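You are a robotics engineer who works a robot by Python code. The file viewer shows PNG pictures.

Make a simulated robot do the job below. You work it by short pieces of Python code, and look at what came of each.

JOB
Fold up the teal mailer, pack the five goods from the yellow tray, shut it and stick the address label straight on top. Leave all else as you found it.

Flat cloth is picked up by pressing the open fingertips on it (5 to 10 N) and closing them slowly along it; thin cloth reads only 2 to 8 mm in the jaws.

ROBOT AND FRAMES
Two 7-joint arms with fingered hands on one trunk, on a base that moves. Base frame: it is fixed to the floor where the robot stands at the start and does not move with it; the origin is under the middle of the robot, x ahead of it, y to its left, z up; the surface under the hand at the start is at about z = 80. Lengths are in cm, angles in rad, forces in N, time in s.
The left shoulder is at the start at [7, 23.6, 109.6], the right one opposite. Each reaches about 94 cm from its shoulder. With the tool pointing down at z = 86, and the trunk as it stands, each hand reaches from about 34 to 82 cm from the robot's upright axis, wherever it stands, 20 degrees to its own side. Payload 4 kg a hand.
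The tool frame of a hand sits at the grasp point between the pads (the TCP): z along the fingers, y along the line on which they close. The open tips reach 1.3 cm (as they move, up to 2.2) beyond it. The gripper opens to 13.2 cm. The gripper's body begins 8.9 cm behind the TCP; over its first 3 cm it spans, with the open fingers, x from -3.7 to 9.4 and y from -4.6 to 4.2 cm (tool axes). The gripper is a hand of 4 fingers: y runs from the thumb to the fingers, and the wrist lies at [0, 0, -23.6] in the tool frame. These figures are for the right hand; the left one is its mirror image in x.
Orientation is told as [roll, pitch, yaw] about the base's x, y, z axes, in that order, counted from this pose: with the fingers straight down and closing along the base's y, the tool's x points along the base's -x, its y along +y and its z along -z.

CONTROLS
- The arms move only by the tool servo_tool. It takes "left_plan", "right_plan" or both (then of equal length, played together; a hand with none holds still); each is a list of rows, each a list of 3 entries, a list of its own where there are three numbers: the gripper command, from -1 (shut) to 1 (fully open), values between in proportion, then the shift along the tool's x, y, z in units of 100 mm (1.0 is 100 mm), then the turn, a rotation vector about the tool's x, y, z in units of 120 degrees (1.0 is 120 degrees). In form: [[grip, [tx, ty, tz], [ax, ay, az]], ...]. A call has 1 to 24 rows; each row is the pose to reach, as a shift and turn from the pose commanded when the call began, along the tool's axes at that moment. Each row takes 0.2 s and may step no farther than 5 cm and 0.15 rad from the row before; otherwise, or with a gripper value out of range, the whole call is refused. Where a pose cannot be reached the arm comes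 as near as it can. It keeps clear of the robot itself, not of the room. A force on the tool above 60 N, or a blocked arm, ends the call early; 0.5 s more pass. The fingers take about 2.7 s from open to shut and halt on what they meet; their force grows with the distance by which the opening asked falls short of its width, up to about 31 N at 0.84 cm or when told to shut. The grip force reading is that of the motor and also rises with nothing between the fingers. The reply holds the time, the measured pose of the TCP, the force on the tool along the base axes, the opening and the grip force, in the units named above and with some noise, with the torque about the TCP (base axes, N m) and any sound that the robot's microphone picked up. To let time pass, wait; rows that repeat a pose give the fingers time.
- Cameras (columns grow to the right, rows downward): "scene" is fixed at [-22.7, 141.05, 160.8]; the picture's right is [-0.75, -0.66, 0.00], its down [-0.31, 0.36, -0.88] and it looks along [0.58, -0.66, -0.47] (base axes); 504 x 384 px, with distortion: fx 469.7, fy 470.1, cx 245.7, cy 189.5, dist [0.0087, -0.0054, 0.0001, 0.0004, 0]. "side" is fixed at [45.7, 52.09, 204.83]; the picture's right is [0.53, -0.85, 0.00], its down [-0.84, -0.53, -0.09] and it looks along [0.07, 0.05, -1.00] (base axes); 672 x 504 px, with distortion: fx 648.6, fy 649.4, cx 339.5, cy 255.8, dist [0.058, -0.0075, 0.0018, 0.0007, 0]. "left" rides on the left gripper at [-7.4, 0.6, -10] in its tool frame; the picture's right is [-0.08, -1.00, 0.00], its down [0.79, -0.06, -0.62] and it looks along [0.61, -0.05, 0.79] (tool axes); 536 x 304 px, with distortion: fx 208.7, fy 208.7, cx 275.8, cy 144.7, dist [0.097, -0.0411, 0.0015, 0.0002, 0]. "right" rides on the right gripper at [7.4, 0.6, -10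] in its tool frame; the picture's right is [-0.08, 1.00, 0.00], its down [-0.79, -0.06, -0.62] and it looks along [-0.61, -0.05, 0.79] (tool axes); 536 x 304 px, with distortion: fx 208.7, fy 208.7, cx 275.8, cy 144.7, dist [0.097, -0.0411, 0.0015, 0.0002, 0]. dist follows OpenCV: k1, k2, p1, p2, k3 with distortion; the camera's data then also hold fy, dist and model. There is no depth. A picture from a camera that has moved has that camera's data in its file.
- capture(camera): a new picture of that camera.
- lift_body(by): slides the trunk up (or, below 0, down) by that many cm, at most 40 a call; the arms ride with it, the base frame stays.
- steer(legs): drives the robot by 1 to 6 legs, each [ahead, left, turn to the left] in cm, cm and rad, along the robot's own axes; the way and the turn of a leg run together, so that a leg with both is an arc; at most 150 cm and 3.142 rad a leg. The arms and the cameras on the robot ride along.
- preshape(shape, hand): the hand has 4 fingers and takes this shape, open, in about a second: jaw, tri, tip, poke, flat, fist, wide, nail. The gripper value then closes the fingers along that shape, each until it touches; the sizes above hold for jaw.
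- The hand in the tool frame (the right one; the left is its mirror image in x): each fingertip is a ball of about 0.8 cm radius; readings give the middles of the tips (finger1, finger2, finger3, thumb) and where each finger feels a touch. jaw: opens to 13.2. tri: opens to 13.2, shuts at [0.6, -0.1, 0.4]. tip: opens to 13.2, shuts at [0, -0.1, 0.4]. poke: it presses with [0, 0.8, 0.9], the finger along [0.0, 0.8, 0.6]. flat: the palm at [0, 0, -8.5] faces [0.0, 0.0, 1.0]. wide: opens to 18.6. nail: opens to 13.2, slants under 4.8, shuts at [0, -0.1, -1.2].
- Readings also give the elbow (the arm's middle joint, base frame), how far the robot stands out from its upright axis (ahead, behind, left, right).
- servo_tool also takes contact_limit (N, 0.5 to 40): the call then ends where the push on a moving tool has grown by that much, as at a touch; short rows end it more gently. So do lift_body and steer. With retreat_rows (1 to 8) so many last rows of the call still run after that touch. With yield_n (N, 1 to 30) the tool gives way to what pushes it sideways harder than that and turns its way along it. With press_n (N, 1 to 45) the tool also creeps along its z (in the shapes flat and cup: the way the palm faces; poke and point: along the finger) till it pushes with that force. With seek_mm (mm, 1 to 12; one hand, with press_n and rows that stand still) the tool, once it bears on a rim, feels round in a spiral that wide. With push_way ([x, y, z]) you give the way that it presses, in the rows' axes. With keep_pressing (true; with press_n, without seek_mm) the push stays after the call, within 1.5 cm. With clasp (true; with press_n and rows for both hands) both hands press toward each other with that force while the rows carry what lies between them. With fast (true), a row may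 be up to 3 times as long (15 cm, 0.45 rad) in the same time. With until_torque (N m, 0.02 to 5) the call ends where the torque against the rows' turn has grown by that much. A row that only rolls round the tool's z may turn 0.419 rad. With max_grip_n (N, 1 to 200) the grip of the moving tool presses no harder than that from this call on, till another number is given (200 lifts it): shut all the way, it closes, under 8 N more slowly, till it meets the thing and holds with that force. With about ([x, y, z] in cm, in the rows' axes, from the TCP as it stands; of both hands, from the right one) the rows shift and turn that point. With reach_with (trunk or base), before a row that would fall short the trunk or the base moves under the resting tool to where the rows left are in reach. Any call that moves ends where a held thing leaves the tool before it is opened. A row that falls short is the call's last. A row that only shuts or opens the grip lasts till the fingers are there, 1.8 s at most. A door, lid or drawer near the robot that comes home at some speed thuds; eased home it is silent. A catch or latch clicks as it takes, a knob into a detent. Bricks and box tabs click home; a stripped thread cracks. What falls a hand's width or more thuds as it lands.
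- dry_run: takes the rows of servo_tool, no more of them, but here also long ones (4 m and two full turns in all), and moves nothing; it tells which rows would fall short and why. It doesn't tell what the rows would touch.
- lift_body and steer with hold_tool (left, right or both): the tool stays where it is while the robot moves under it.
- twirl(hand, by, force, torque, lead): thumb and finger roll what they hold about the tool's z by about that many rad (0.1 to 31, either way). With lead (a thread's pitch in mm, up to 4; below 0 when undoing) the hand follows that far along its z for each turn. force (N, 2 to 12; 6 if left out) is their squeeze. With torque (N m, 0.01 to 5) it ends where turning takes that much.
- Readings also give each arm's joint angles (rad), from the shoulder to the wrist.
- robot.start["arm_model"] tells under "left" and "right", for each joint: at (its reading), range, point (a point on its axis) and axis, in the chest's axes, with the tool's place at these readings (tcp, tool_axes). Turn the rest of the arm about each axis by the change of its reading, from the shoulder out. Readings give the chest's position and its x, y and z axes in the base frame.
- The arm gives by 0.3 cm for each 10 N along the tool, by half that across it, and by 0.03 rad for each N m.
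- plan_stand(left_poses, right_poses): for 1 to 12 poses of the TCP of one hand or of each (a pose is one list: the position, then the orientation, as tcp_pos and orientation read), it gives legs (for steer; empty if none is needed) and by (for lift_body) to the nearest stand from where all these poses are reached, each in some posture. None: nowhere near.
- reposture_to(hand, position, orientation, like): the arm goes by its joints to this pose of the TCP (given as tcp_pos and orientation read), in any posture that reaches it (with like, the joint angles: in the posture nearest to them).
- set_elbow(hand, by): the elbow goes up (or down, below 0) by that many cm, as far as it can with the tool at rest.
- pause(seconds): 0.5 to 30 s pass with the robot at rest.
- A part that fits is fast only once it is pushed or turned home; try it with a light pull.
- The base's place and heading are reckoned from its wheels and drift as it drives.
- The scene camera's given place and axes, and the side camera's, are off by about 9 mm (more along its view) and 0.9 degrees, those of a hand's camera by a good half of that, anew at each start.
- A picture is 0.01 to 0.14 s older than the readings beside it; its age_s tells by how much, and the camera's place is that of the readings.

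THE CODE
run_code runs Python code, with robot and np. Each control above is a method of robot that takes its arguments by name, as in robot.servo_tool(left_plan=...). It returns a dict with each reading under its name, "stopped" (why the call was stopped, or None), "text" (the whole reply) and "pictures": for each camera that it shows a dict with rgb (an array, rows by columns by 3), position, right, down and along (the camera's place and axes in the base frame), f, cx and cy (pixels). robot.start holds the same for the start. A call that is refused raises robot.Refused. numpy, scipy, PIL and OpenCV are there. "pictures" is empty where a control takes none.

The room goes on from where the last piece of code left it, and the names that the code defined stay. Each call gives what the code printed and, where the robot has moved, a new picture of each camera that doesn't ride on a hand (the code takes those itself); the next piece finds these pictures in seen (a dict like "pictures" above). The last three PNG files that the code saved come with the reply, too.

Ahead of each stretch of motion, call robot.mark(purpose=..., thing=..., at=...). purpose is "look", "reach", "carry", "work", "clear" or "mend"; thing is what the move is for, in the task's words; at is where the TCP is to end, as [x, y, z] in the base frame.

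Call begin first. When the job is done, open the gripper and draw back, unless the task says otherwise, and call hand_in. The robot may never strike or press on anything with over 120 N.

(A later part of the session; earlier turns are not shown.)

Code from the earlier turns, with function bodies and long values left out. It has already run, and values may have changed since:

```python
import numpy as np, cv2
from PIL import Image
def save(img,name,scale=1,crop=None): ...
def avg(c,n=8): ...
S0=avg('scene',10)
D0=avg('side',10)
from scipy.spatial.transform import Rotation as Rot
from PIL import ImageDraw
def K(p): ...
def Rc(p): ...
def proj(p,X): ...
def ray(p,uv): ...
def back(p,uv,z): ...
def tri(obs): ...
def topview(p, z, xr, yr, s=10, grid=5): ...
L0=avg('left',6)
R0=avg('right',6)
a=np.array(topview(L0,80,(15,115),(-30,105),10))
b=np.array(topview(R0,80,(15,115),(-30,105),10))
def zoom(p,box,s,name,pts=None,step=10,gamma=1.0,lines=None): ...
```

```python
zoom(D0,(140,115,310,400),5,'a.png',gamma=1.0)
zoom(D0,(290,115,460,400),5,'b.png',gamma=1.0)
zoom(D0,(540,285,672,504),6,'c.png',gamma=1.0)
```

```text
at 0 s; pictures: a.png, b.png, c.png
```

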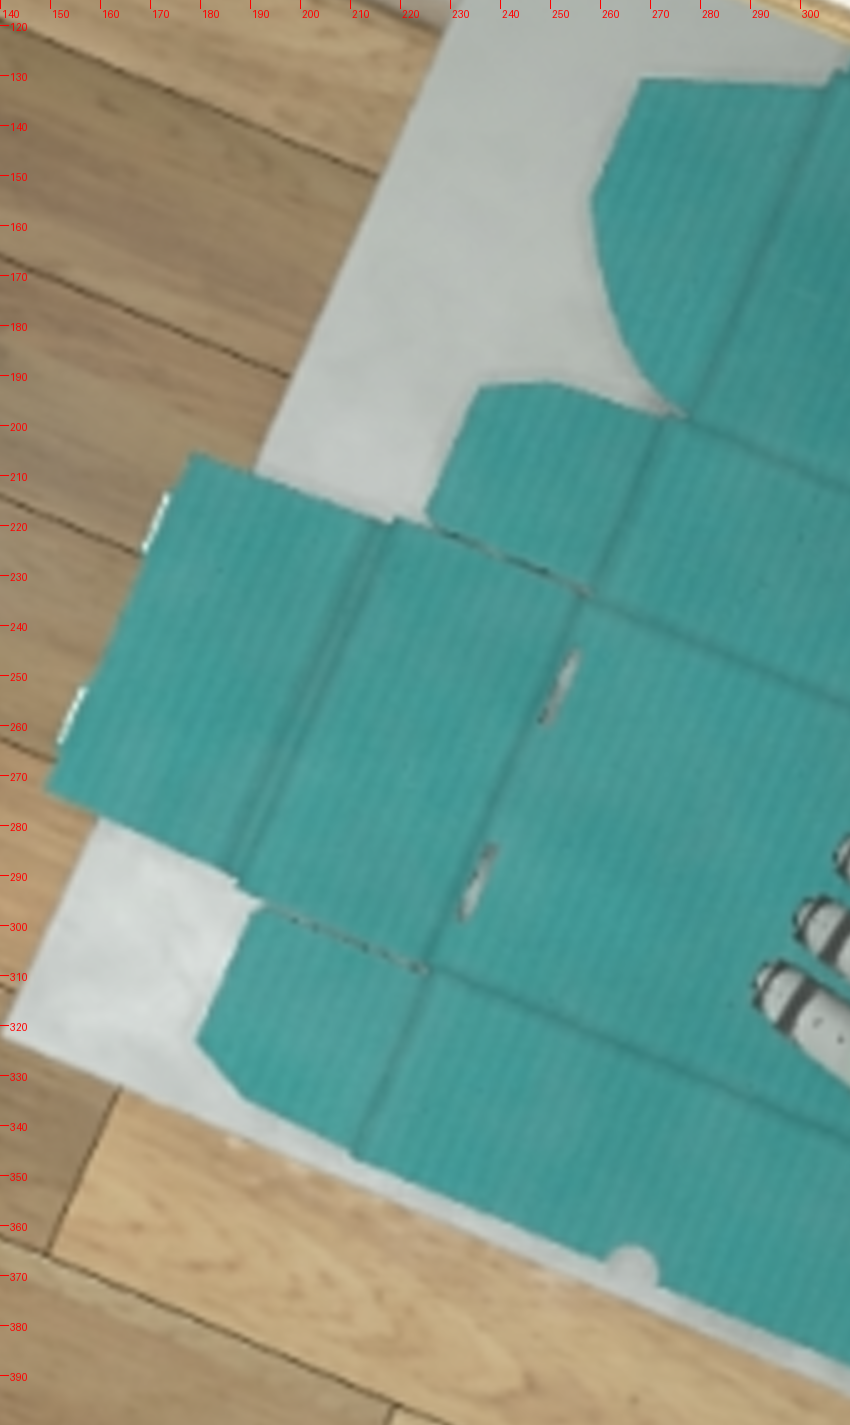

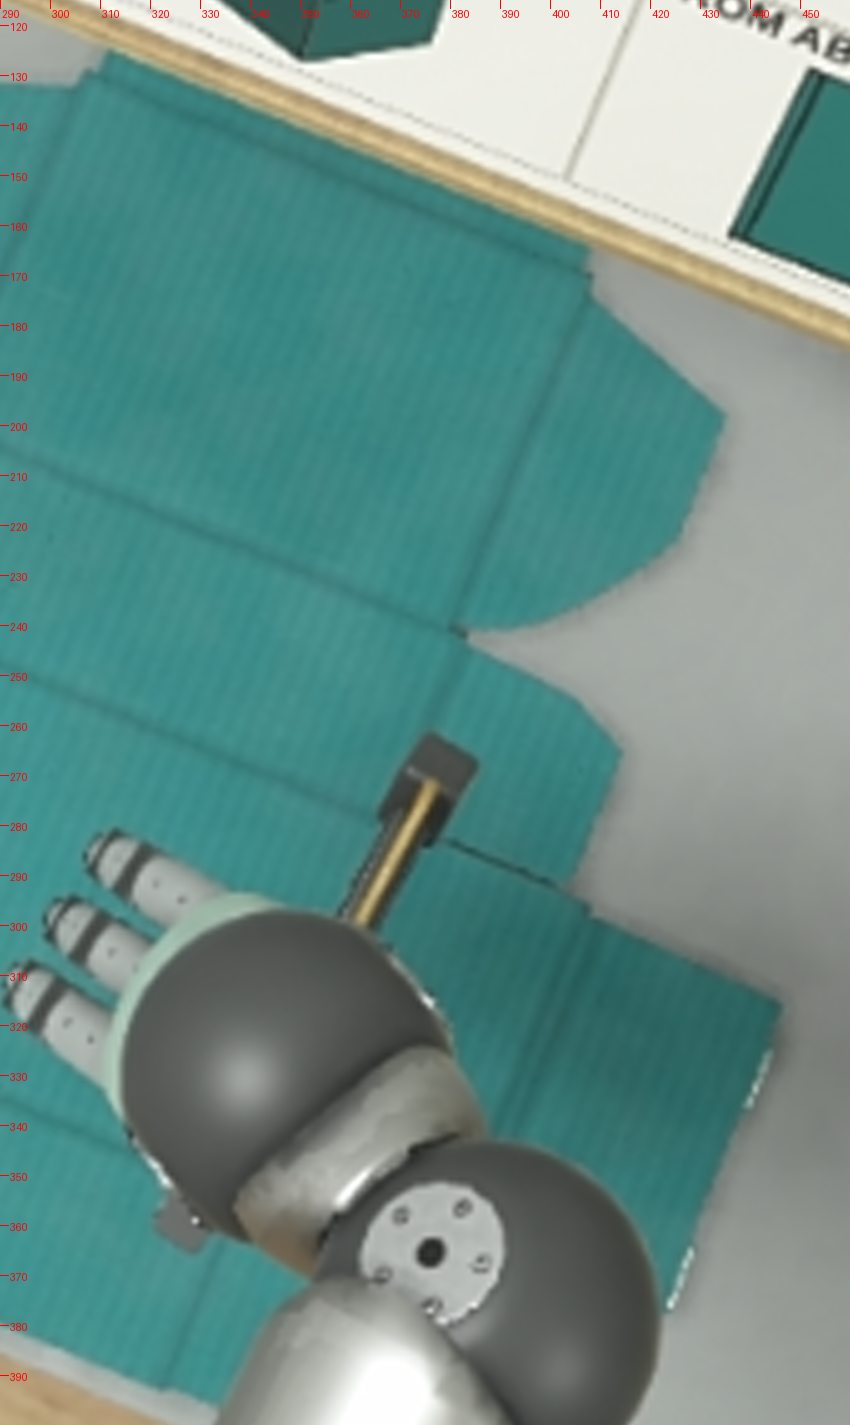

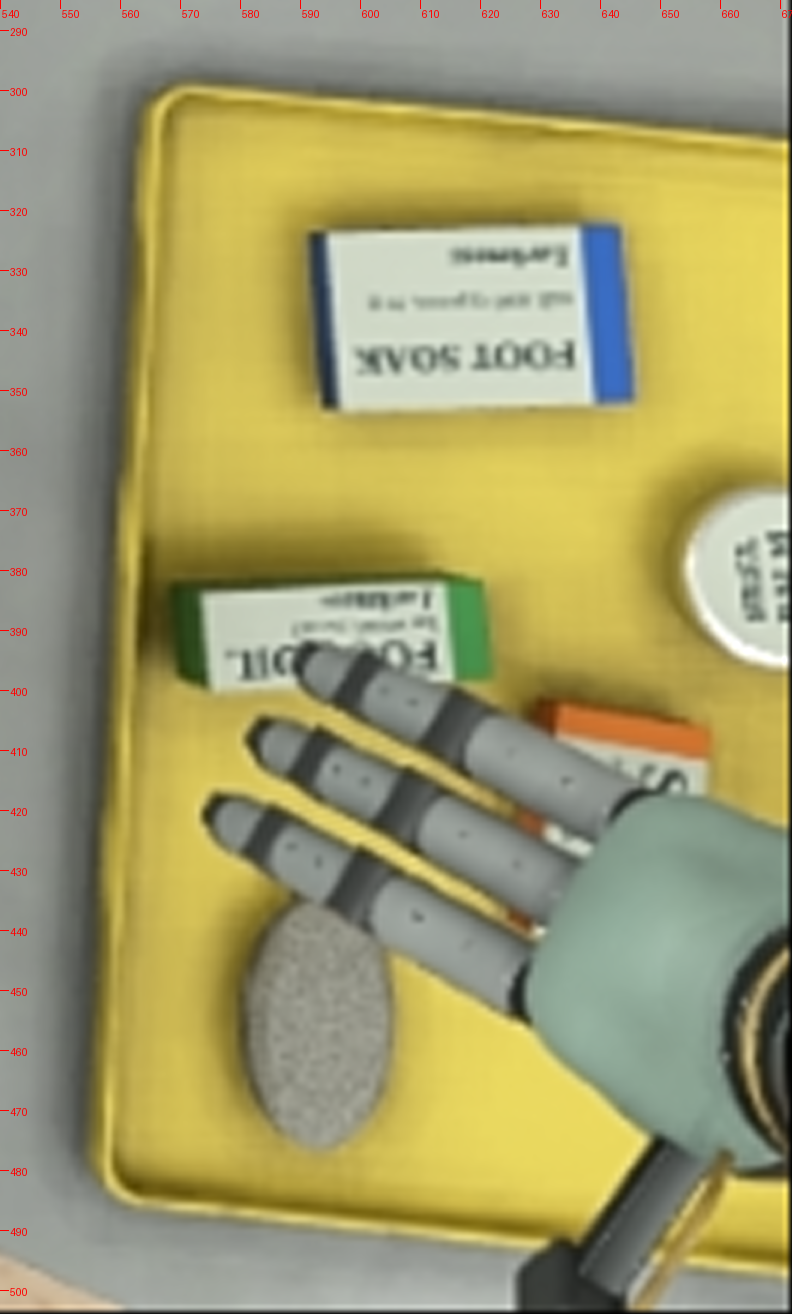

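```python
from scipy.optimize import least_squares
R_BASE=np.diag([-1.,1,-1])
def ori2R(o): return Rot.from_euler('xyz',o).as_matrix()@R_BASE
def R2ori(R): return Rot.from_matrix(R@R_BASE.T).as_euler('xyz')
def zs(o,s): return lambda u,v:(o[0]+u/s,o[1]+v/s)
sA=zs((120,205),7); sC=zs((160,140),6); dA=zs((140,115),5); dB=zs((290,115),5); dC=zs((540,285),6); lB=zs((0,0),3.6)
rr=lambda u,v:((u+.5)/2-.5,(v+.5)/2-.5)
F={
'innerL_back':{'s':sA(350,848),'d':dA(193,452)},
'innerL_front':{'s':sA(700,1003),'d':dA(45,790),'l':lB(224,327)},
'innerR_back':{'s':sA(1100,89),'d':dB(783,1003),'r':rr(1029,91)},
'innerR_front':{'s':sA(1381,174),'l':lB(1388,224)},
'dustL':{'s':sA(104,491),'d':dA(641,78)},
'dustR':{'s':sA(613,80),'d':dB(726,414)},
'earBL_c':{'s':sA(362,624),'d':dA(482,385)},
'earBR_c':{'s':sA(878,146),'d':dB(623,750)},
'earFL_c':{'s':sA(1015,897),'d':dA(196,1041)},
'earFR_c':{'s':sA(1441,319),'l':lB(1173,373)},
'earFR_i':{'s':sA(1322,283),'l':lB(1179,268)},
'slotLB':{'s':sA(693,591),'d':dA(560,687)},
'slotLF':{'s':sA(881,663),'d':dA(477,882),'l':lB(535,236)},
'slotRF':{'s':sA(1156,344),'l':lB(1018,196)},
'floorBL':{'s':sA(605,567),'d':dA(589,594)},
'floorFL':{'s':sA(965,708),'d':dA(428,969)},
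'floorFR':{'s':sA(1240,365),'l':lB(1033,279)},
'hingeL':{'s':sA(450,489),'d':dA(690,416)},
'hingeR':{'s':sA(757,216),'d':dB(457,629)},
'tuckL':{'s':sA(163,373),'d':dB(88,73)},
'tuckR':{'s':sA(478,133),'d':dB(591,276)},
'frontL':{'s':sA(1159,784),'d':dA(354,1157),'l':lB(633,447)},
'frontR':{'s':sA(1412,425),'d':dB(163,1388),'l':lB(1037,413)},
'notch':{'s':sA(1296,593),'d':dA(631,1273),'l':lB(832,432)},
'tabL_f':{'s':sA(617,978),'d':dA(72,715),'l':lB(176,268)},
'tabL_b':{'s':sA(414,886),'d':dA(156,522),'l':lB(46,79)},
}
blanknames=list(F)
F.update({
'soak1':{'s':sC(846,159),'d':dC(635,401),'r':rr(527,305)},
'soak2':{'s':sC(762,158),'d':dC(620,224),'r':rr(564,341)},
'soak3':{'s':sC(760,221),'d':dC(325,232),'r':rr(645,291)},
'soak4':{'s':sC(846,222),'d':dC(338,411),'r':rr(607,253)},
'oil1':{'s':sC(976,179),'d':dC(493,679),'r':rr(510,213)},
'oil2':{'s':sC(928,179),'d':dC(483,580),'r':rr(537,243)},
'oil3':{'s':sC(933,245),'d':dC(199,592),'r':rr(631,172)},
'oil4':{'s':sC(984,246),'d':dC(209,692),'r':rr(606,139)},
'balm':{'s':sC(929,136),'r':rr(450,292)},
})
st=robot.start
def tipsW(r,h):
    R=ori2R(r[h+'_orientation']); return np.array(r[h+'_tcp_pos'])+np.array(r[h+'_fingertips'])@R.T
tl=tipsW(st,'left'); tr=tipsW(st,'right'); print(tl,tr)
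CT=[('s',tl[0],sC(560,248)),('s',tl[1],sC(602,261)),('s',tl[2],sC(645,278)),
    ('s',tr[2],sC(958,3)),('s',tr[1],sC(991,13)),('s',tr[0],sC(1028,23)),
    ('d',tl[0],dB(110,857)),('d',tl[1],dB(69,922)),('d',tl[2],dB(29,987)),
    ('d',tr[2],dC(323,673)),('d',tr[1],dC(277,746)),('d',tr[0],dC(233,821))]
cams={'s':S0,'d':D0,'l':L0,'r':R0}
def adj(p,x):
    q=dict(p); R=Rot.from_rotvec(x[3:]).as_matrix()
    q['position']=p['position']+x[:3]
    for k in ('right','down','along'): q[k]=R@p[k]
    return q
names=list(F)
X0=np.array([tri([(cams[c],uv) for c,uv in F[n].items()])[0] for n in names])
def res(x):
    cs={c:adj(cams[c],x[6*i:6*i+6]) for i,c in enumerate('sdlr')}
    X=x[25:].reshape(-1,3); out=[]
    for n,P in zip(names,X):
        for c,uv in F[n].items(): out+=list((proj(cs[c],P)[0]-uv)/(0.4 if c in 'sd' else 0.6))
        if n.startswith(('floor','slot')): out.append((P[2]-x[24])/0.02)
        elif n in blanknames: out.append((P[2]-x[24])/0.4)
    for c,P,uv in CT: out+=list((proj(cs[c],P)[0]-uv)/0.9)
    for i,c in enumerate('sdlr'):
        k=1 if c in 'sd' else .55
        out+=list(x[6*i:6*i+3]/(0.7*k))+list(x[6*i+3:6*i+6]/(0.011*k))
    out.append((x[24]-80.2)/1.0)
    return np.array(out)
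sol=least_squares(res,np.r_[np.zeros(24),80.2,X0.ravel()],loss='soft_l1')
np.set_printoptions(precision=3,suppress=True,linewidth=150)
print(sol.x[:24].reshape(4,6),sol.x[24],sol.cost,len(sol.fun))
PX=dict(zip(names,sol.x[25:].reshape(-1,3)))
for n in names: print(n,PX[n])
CAL={'scene':sol.x[0:6].copy(),'side':sol.x[6:12].copy()}
for c,P,uv in CT: print(c,proj(adj(cams[c],CAL['scene' if c=='s' else 'side']),P)[0]-uv)
```

```text
[[ 47.19891057  57.93840643 105.98294346]
 [ 44.77895631  57.78846711 106.00823333]
 [ 42.59896055  57.80846702 106.01253332]
 [ 44.81934604  42.81898447 106.20306219]] [[ 51.8489297   11.32946629  99.89713134]
 [ 54.17910506  11.31955629  99.98248112]
 [ 56.45888064  11.24944633  99.86799139]
 [ 54.08925514  -3.63037623 100.05761093]]
[[ 0.919 -0.2    0.525  0.006 -0.01  -0.013]
 [ 0.412  0.014  0.295  0.     0.001  0.004]
 [ 0.144 -0.041  0.029  0.001 -0.003  0.003]
 [-0.274  0.322  0.006  0.001 -0.    -0.004]] 80.00480593911546 19.024501045549634 247
innerL_back [46.75  89.736 79.949]
innerL_front [32.823 87.194 80.074]
innerR_back [56.496 34.596 80.135]
innerR_front [42.576 31.932 79.88 ]
dustL [68.559 83.128 80.06 ]
dustR [74.811 48.408 80.043]
earBL_c [55.012 81.765 79.917]
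earBR_c [61.506 44.838 80.008]
earFL_c [27.918 77.01  79.98 ]
earFR_c [34.501 39.945 79.977]
earFR_i [39.913 40.905 79.889]
slotLB [46.729 72.699 80.006]
slotLF [38.744 71.232 80.005]
slotRF [42.645 49.056 80.005]
floorBL [50.342 73.746 80.004]
floorFL [34.926 71.041 80.005]
floorFR [39.024 47.976 80.006]
hingeL [58.335 74.251 79.923]
hingeR [62.023 52.727 80.037]
tuckL [72.898 76.719 80.037]
tuckR [76.605 55.701 79.966]
frontL [27.434 69.49  79.825]
frontR [31.572 46.827 79.954]
notch [29.426 58.205 79.92 ]
tabL_f [35.726 88.003 79.911]
tabL_b [43.724 89.457 79.899]
soak1 [70.548  0.448 81.86 ]
soak2 [75.059  3.52  81.881]
soak3 [69.962 10.879 81.619]
soak4 [65.481  7.734 81.736]
oil1 [60.677  0.506 83.383]
oil2 [63.126  2.217 83.406]
oil3 [58.252  9.074 83.088]
oil4 [55.825  7.369 83.207]
balm [68.338 -5.93  81.954]
s [-0.172 -0.329]
s [ 0.504 -0.052]
s [ 0.017 -0.353]
s [-0.094  0.227]
s [ 0.049 -0.083]
s [-0.193  0.168]
d [-0.287 -0.632]
d [0.16 0.32]
d [ 0.293 -0.599]
d [-0.119  0.061]
d [0.092 0.162]
d [-0.353  0.28 ]
at 0 s; pictures: none, as the robot has not moved
```

```python
def cal(p,c): return adj(p,CAL[c]) if c in CAL else p
S=cal(S0,'scene'); D=cal(D0,'side')
pairs=[('innerL_back','innerR_back'),('innerL_front','innerR_front'),('dustL','dustR'),('earBL_c','earBR_c'),('earFL_c','earFR_c'),('slotLF','slotRF'),('floorFL','floorFR'),('hingeL','hingeR'),('tuckL','tuckR'),('frontL','frontR')]
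dv=sum((PX[a]-PX[b])[:2] for a,b in pairs); th0=np.arctan2(-dv[0],dv[1]); print(np.degrees(th0))
U0=np.array([np.cos(th0),np.sin(th0),0]); V0=np.array([-np.sin(th0),np.cos(th0),0])
vc=np.mean([((PX[a]+PX[b])/2)@V0 for a,b in pairs]); uc=(PX['floorBL']@U0+(PX['floorFL']@U0+PX['floorFR']@U0)/2)/2
O0=uc*U0+vc*V0; O0[2]=80; print(O0)
RT=np.stack([U0,V0,[0,0,1.]],1)
def W(u,v=None,w=None):
    a=np.array([u,v,w],float) if v is not None else np.asarray(u,float)
    return O0+a@RT.T
def T(X): return (np.asarray(X,float)-O0)@RT
for n in names: print(n,T(PX[n]).round(2))
def tview(p,w,ur,vr,s=10,grid=5,gamma=1):
    H=int((ur[1]-ur[0])*s); Wd=int((vr[1]-vr[0])*s)
    xs=ur[1]-(np.arange(H))/s; ys=vr[1]-(np.arange(Wd))/s
    X,Y=np.meshgrid(xs,ys,indexing='ij')
    uv=proj(p,W(np.c_[X.ravel(),Y.ravel(),np.full(X.size,w)])).astype(np.float32)
    img=p['rgbf'] if 'rgbf' in p else p['rgb'].astype(np.float32)
    img=(255*(img/255)**gamma).astype(np.float32)
    im=cv2.remap(img,uv[:,0].reshape(H,Wd),uv[:,1].reshape(H,Wd),cv2.INTER_CUBIC)
    im=Image.fromarray(np.clip(im,0,255).astype(np.uint8)); d=ImageDraw.Draw(im,'RGBA')
    if grid:
        for x in np.arange(np.ceil(ur[0]/grid)*grid,ur[1],grid):
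            v=(ur[1]-x)*s; d.line([(0,v),(Wd,v)],fill=(255,0,0,50)); d.text((2,v),f'{x:g}',fill=(255,0,0,255))
        for y in np.arange(np.ceil(vr[0]/grid)*grid,vr[1],grid):
            u=(vr[1]-y)*s; d.line([(u,0),(u,H)],fill=(255,0,0,50)); d.text((u+2,2),f'{y:g}',fill=(255,0,0,255))
    return im
tview(D,0,(-20,35),(-32,32),22).save('a.png')
tview(S,0,(-22,50),(-90,35),12).save('b.png')
zoom(S0,(60,80,330,200),5.5,'c.png')
```

```text
10.042139553495652
[44.679 60.868 80.   ]
innerL_back [ 7.07 28.06 -0.05]
innerL_front [-7.08 27.99  0.07]
innerR_back [  7.06 -27.93   0.13]
innerR_front [ -7.12 -28.13  -0.12]
dustL [27.4  17.76  0.06]
dustR [ 27.5  -17.52   0.04]
earBL_c [13.82 18.78 -0.08]
earBR_c [ 13.77 -18.72   0.01]
earFL_c [-13.69  18.82  -0.02]
earFR_c [-13.67 -18.83  -0.02]
earFR_i [ -8.17 -18.83  -0.11]
slotLB [ 4.08 11.29  0.01]
slotLF [-4.04 11.24  0.01]
slotRF [ -4.06 -11.28   0.01]
floorBL [ 7.82 11.69  0.  ]
floorFL [-7.83 11.72  0.  ]
floorFR [ -7.82 -11.71   0.01]
hingeL [15.78 10.8  -0.08]
hingeR [ 15.66 -11.04   0.04]
tuckL [30.55 10.69  0.04]
tuckR [ 30.54 -10.66  -0.03]
frontL [-15.48  11.5   -0.17]
frontR [-15.35 -11.54  -0.05]
notch [-15.48   0.04  -0.08]
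tabL_f [-4.08 28.28 -0.09]
tabL_b [ 4.05 28.32 -0.1 ]
soak1 [ 14.94 -64.     1.86]
soak2 [ 19.92 -61.77   1.88]
soak3 [ 16.18 -53.63   1.62]
soak4 [ 11.22 -55.95   1.74]
oil1 [  5.23 -62.23   3.38]
oil2 [  7.94 -60.97   3.41]
oil3 [  4.33 -53.37   3.09]
oil4 [  1.65 -54.62   3.21]
balm [ 11.65 -69.9    1.95]
at 0 s; pictures: a.png, b.png, c.png
```

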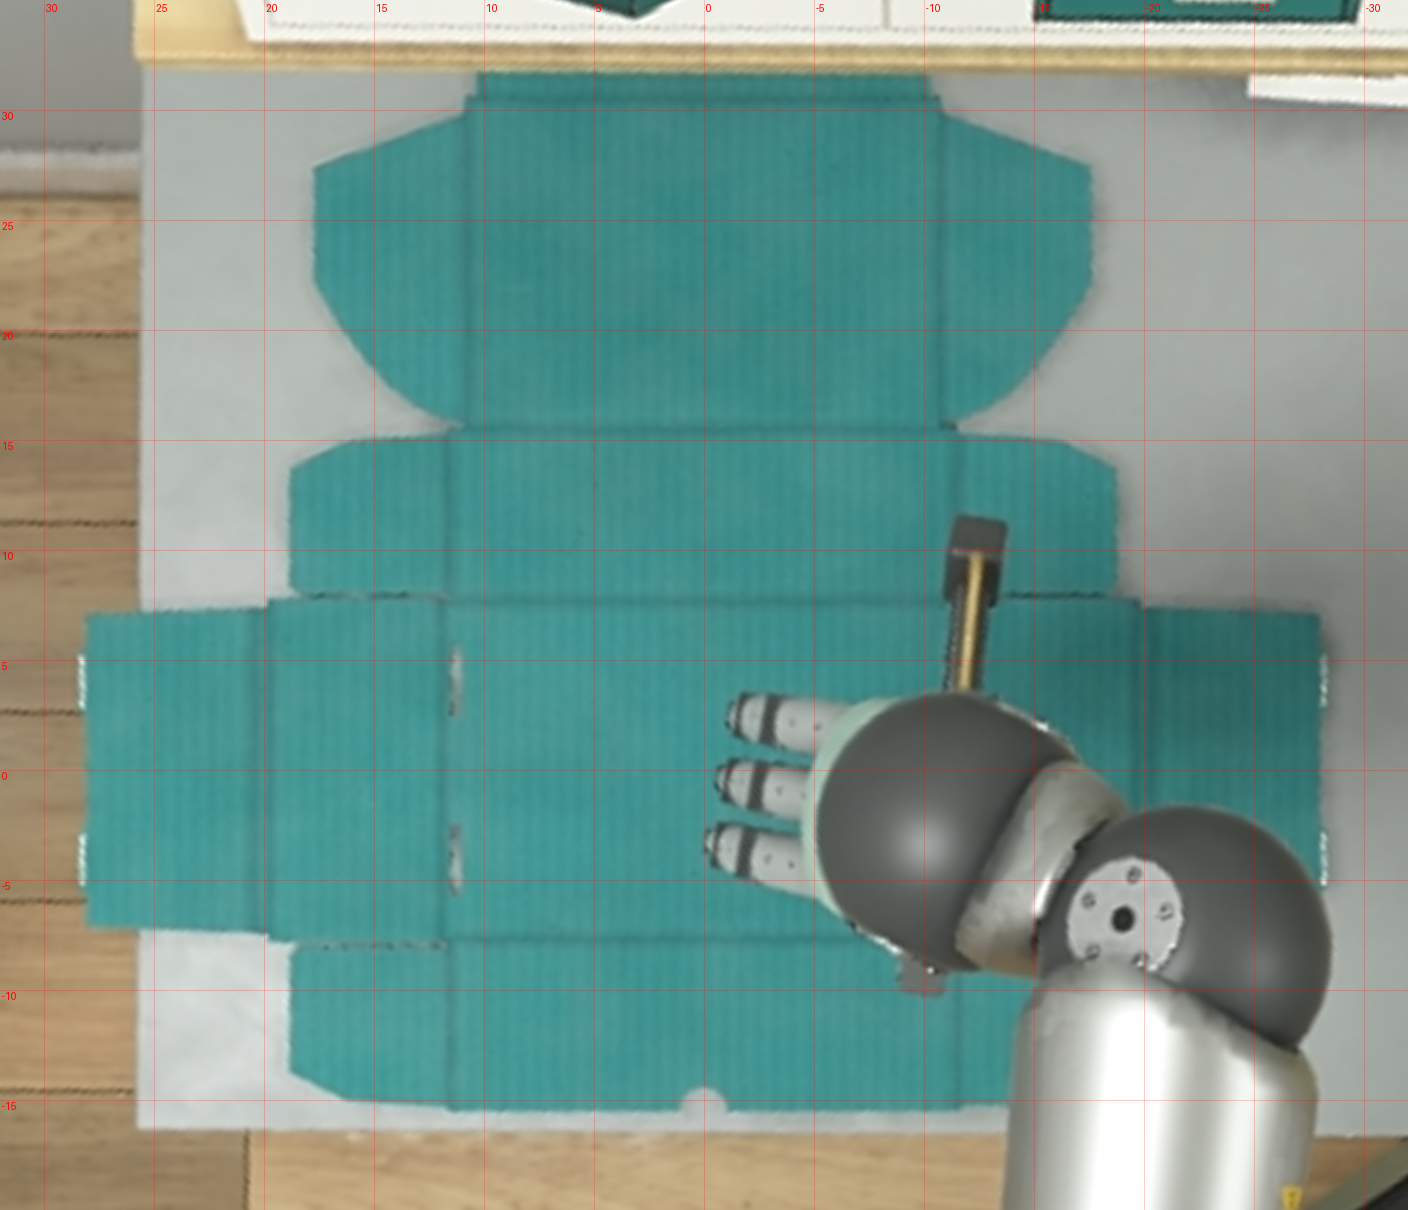

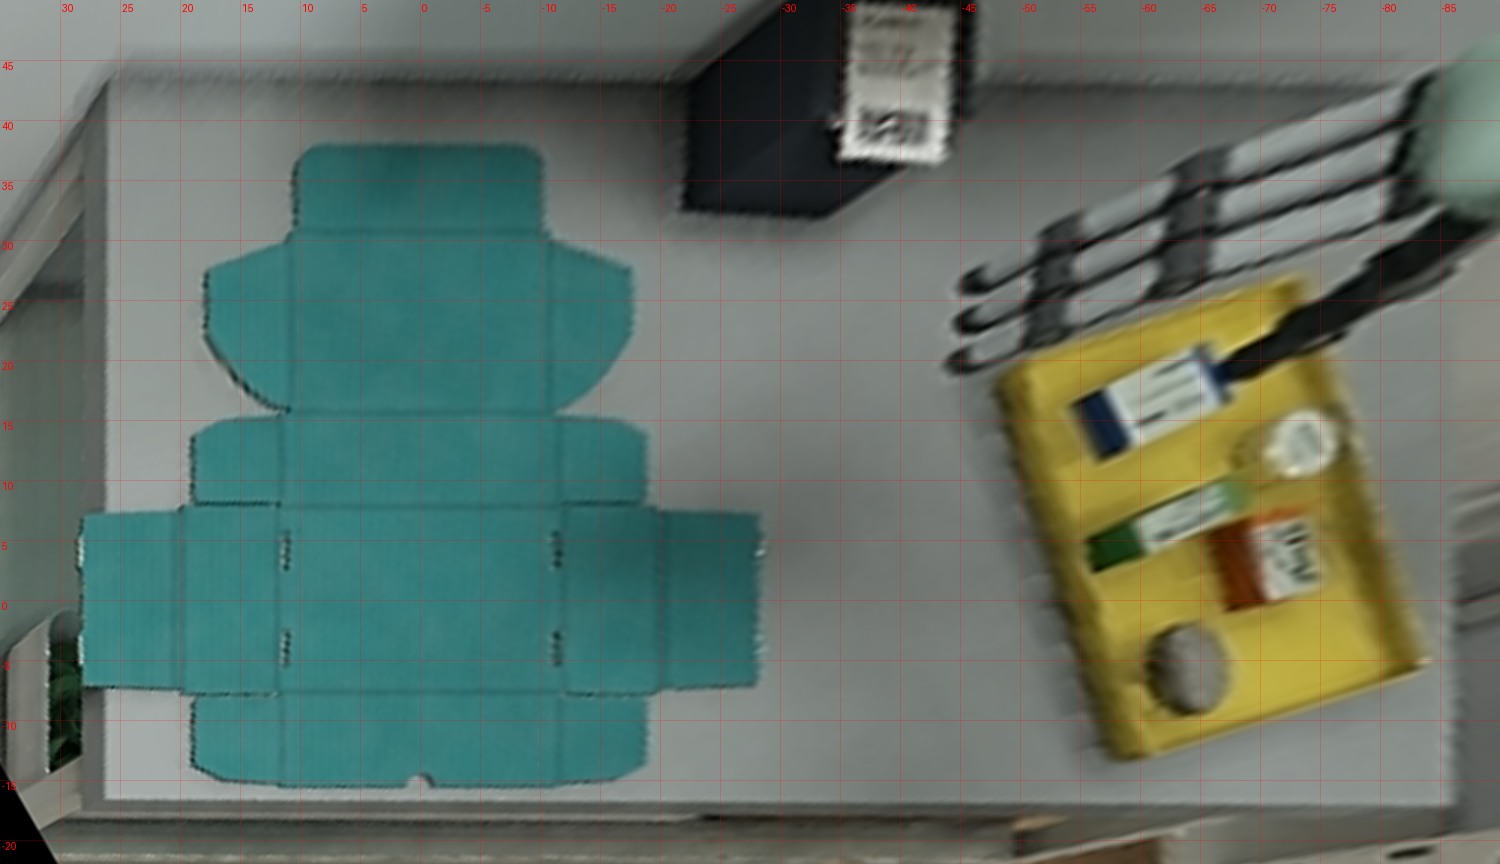

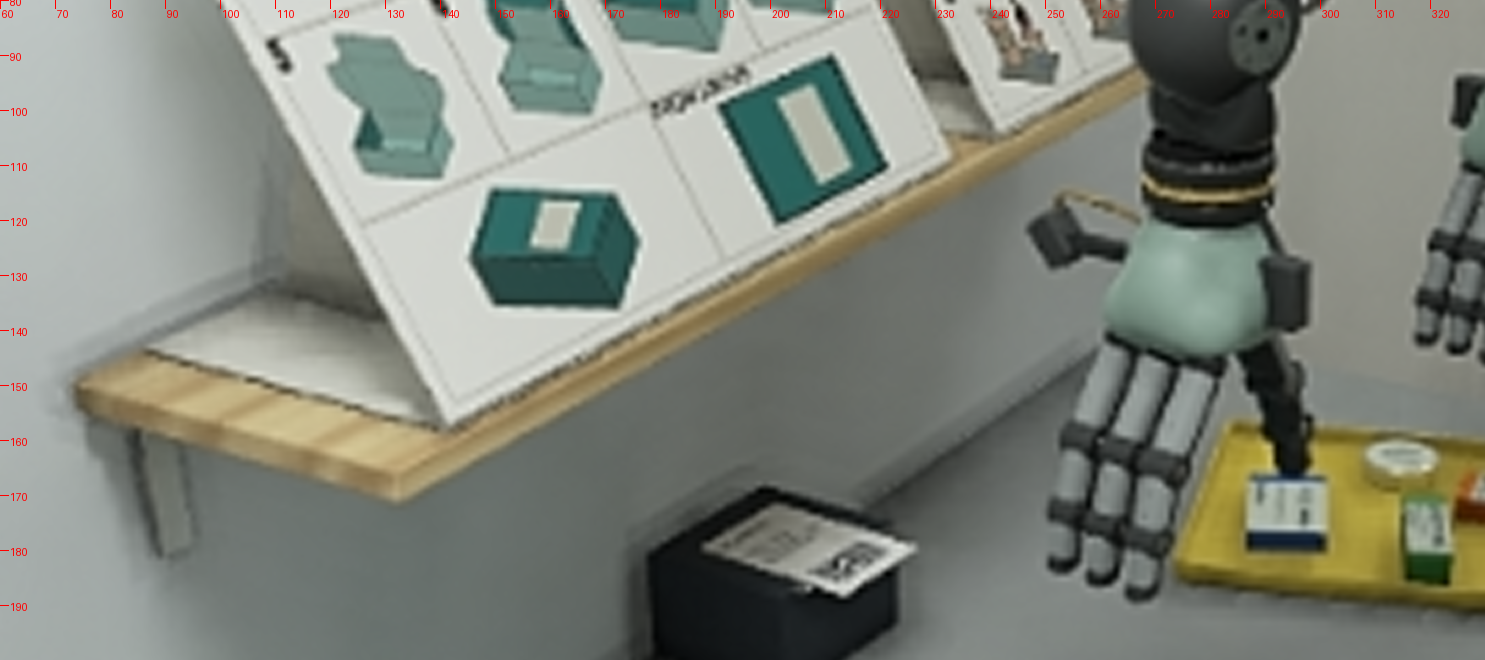

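```python
sD=zs((60,80),5.5)
def dpix(u,v): return proj(D,W(u,v,0))[0]
for n,a,b in [('shelf corner',sD(398,474),dpix(32.3,25.9)),('board BL',sD(449,428),dpix(33.1,20.6)),('label FL',sC(320,291),dpix(30.6,-24.7))]:
    X,e=tri([(S,a),(D,b)]); print(n,T(X),e)
print('printer', T(back(S,[sC(256,402),sC(112,357),sC(380,320)],80)))
zoom(D0,(460,180,540,230),12,'a.png')
zoom(D0,(0,150,200,504),3.5,'b.png',step=20)
zoom(S0,(300,180,504,384),5,'c.png',step=20)
# cabinet corner ray, several heights
for z in (0,60,80,90,100): print(z,T(back(D,[(104,237),(85,232),(40,330),(0,400)],z)).round(0).tolist())
print('robot origin',T([0,0,0]))
for z in (20,30,40): print('base',z,back(S,[(373,358),(409,321),(455,318),(482,331)],z).round(0).tolist(),back(D,[(393,450),(427,450),(490,489),(362,492)],z).round(0).tolist())
```

```text
shelf corner [23.709 16.651 33.441] [0.08390553343992271, 0.08390553343991274]
board BL [24.196 12.672 33.938] [0.12086324430657358, 0.12086324430658019]
label FL [ 28.911 -23.737   7.249] [0.09669951763007957, 0.096699517630066]
printer [[ 32.546 -21.85    0.   ]
 [ 42.986 -22.      0.   ]
 [ 31.651 -33.55    0.   ]]
0 [[-6.0, 69.0, -80.0], [-7.0, 75.0, -80.0], [-40.0, 75.0, -80.0], [-64.0, 77.0, -80.0]]
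60 [[-5.0, 46.0, -20.0], [-5.0, 51.0, -20.0], [-29.0, 51.0, -20.0], [-45.0, 52.0, -20.0]]
80 [[-4.0, 39.0, 0.0], [-4.0, 43.0, 0.0], [-25.0, 43.0, 0.0], [-39.0, 44.0, 0.0]]
90 [[-4.0, 35.0, 10.0], [-4.0, 38.0, 10.0], [-23.0, 38.0, 10.0], [-36.0, 40.0, 10.0]]
100 [[-3.0, 31.0, 20.0], [-4.0, 34.0, 20.0], [-21.0, 34.0, 20.0], [-33.0, 35.0, 20.0]]
robot origin [-54.608 -52.144 -80.   ]
base 20 [[25.0, 14.0, 20.0], [23.0, -14.0, 20.0], [9.0, -28.0, 20.0], [-2.0, -27.0, 20.0]] [[22.0, 19.0, 20.0], [27.0, 12.0, 20.0], [28.0, -8.0, 20.0], [8.0, 21.0, 20.0]]
base 30 [[22.0, 23.0, 30.0], [20.0, -3.0, 30.0], [7.0, -16.0, 30.0], [-3.0, -15.0, 30.0]] [[23.0, 21.0, 30.0], [28.0, 14.0, 30.0], [29.0, -5.0, 30.0], [10.0, 22.0, 30.0]]
base 40 [[19.0, 32.0, 40.0], [17.0, 8.0, 40.0], [5.0, -4.0, 40.0], [-5.0, -3.0, 40.0]] [[25.0, 23.0, 40.0], [29.0, 16.0, 40.0], [30.0, -2.0, 40.0], [12.0, 24.0, 40.0]]
at 0 s; pictures: a.png, b.png, c.png
```

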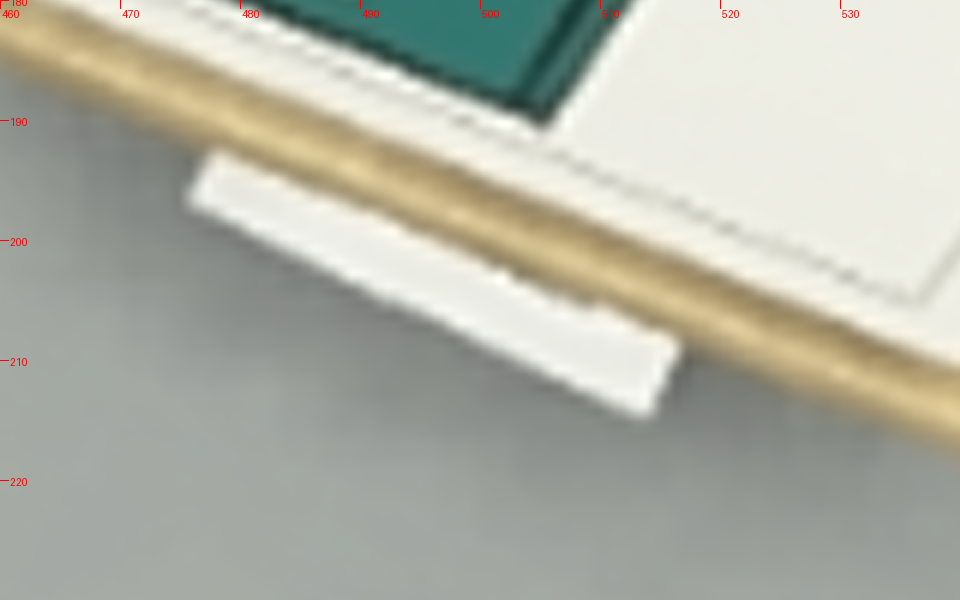

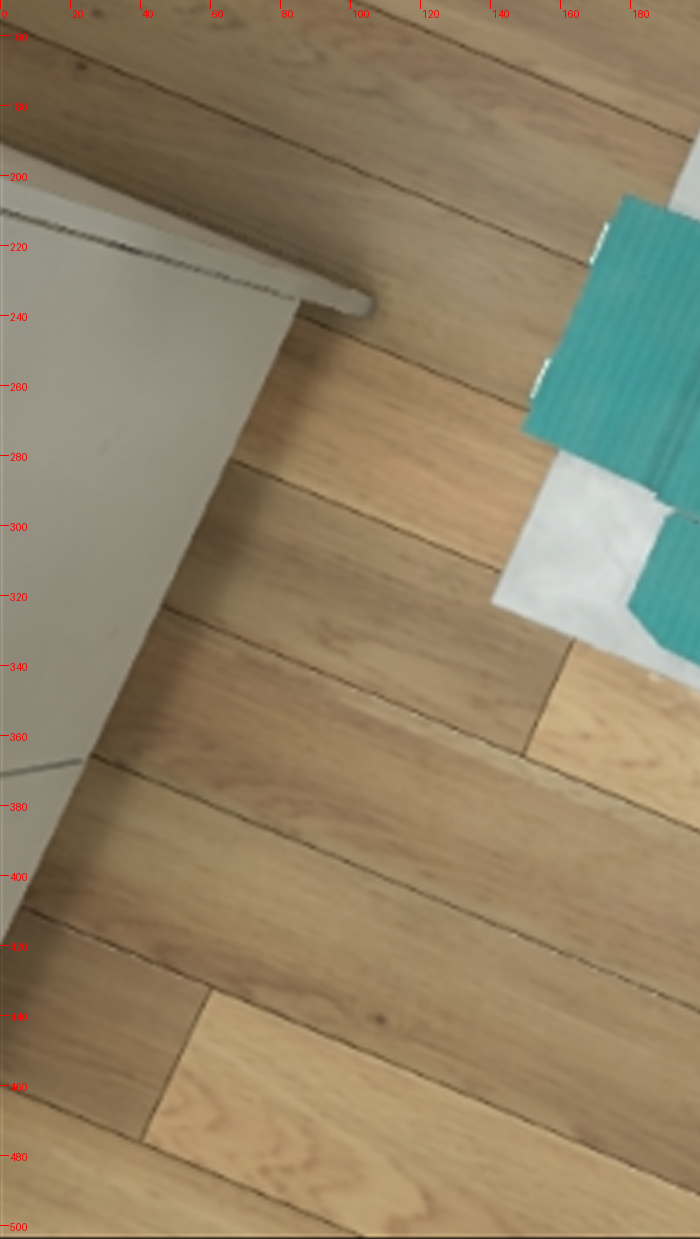

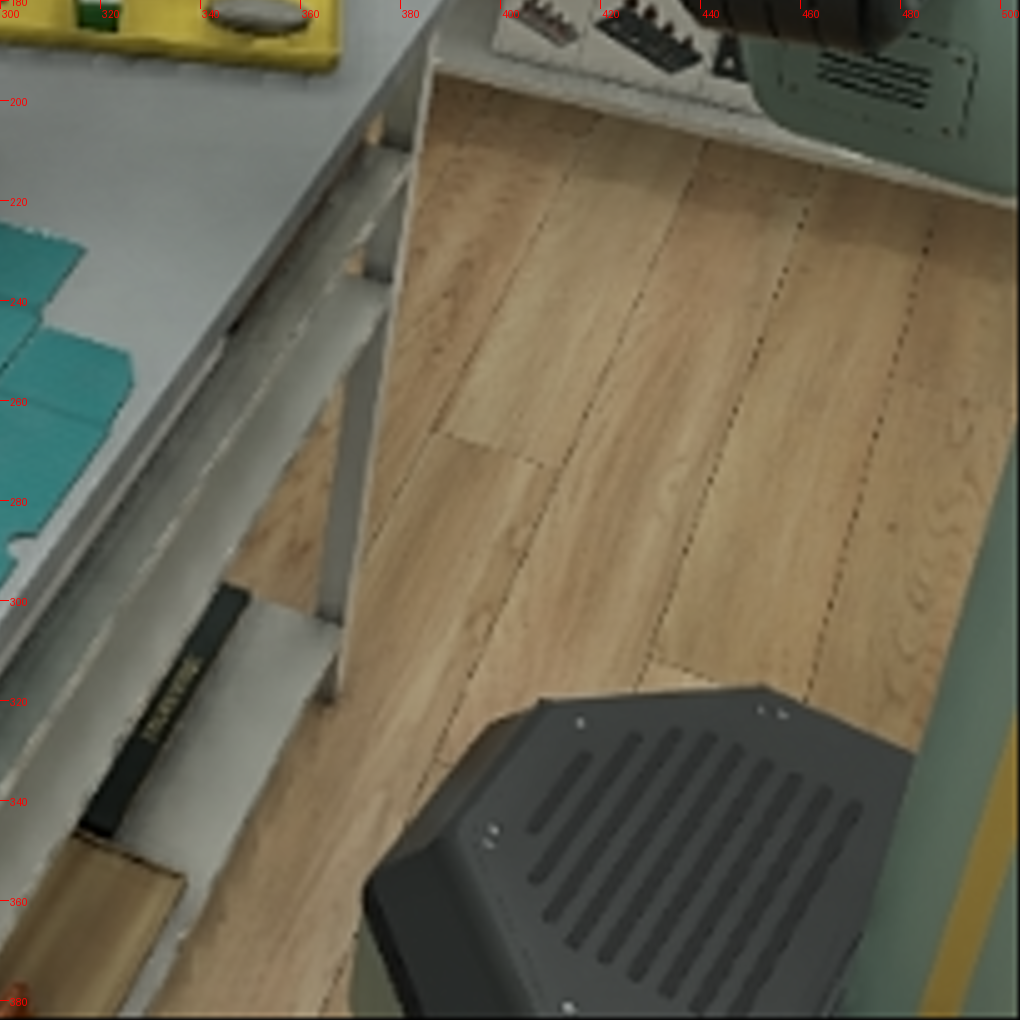

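```python
def camtool(h):
    p={'f':208.7,'fy':208.7,'cx':275.8,'cy':144.7,'dist':np.array([0.097,-0.0411,0.0015,0.0002,0])}
    src=R0 if h=='right' else L0
    R=ori2R(st[h+'_orientation']); t=np.array(st[h+'_tcp_pos'])
    p['position']=(src['position']-t)@R
    for k in ('right','down','along'): p[k]=src[k]@R
    return p
ctR=camtool('right'); ctL=camtool('left'); print(ctR,ctL)
def onx(p,uv,x):
    d=ray(p,uv)[0]; return p['position']+d*(x-p['position'][0])/d[0]
for n,uv,x in [('f dip',rr(868,195),3.3),('f pip',rr(912,291),3.35),('t dip',rr(258,316),1.0),('t pip',rr(236,412),1.05),('f tip',rr(818,192),2.3),('t tip',rr(295,300),0)]:
    print('R',n,onx(ctR,uv,x))
for n,uv,x in [('f dip',rr(236,181),-3.3),('f pip',rr(190,273),-3.35),('t dip',rr(840,303),-1.0),('t pip',rr(858,398),-1.05)]:
    print('L',n,onx(ctL,uv,x))
print(proj(ctR,st['right_fingertips'])*2, proj(ctL,st['left_fingertips'])*2)
zoom(R0,(360,60,536,260),6,'a.png',gamma=0.5)
zoom(R0,(70,110,200,304),6,'b.png',gamma=0.5)
zoom(S0,(235,60,345,195),9,'c.png',gamma=0.7)
```

```text
{'f': 208.7, 'fy': 208.7, 'cx': 275.8, 'cy': 144.7, 'dist': array([ 0.097, -0.041,  0.002,  0.   ,  0.   ]), 'position': array([ 7.22 ,  0.52 , -9.896]), 'right': array([-0.078,  0.997,  0.002]), 'down': array([-0.784, -0.06 , -0.618]), 'along': array([-0.616, -0.049,  0.786])} {'f': 208.7, 'fy': 208.7, 'cx': 275.8, 'cy': 144.7, 'dist': array([ 0.097, -0.041,  0.002,  0.   ,  0.   ]), 'position': array([-7.25 ,  0.57 , -9.986]), 'right': array([-0.078, -0.997,  0.002]), 'down': array([ 0.785, -0.062, -0.617]), 'along': array([ 0.615, -0.047,  0.787])}
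R f dip [ 3.3    5.904 -2.674]
R f pip [ 3.35   4.901 -5.428]
R t dip [ 1.    -6.935 -2.268]
R t pip [ 1.05  -5.736 -5.044]
R f tip [ 2.3    6.381 -0.497]
R t tip [ 0.    -7.436 -0.423]
L f dip [-3.3    6.346 -2.148]
L f pip [-3.35   5.274 -5.11 ]
L t dip [-1.    -7.029 -1.776]
L t pip [-1.05  -5.702 -4.762]
[[841.793 170.841]
 [813.468 250.864]
 [787.311 308.84 ]
 [303.946 281.636]] [[265.879 169.148]
 [300.767 250.583]
 [320.006 307.511]
 [804.336 285.027]]
at 0 s; pictures: a.png, b.png, c.png
```

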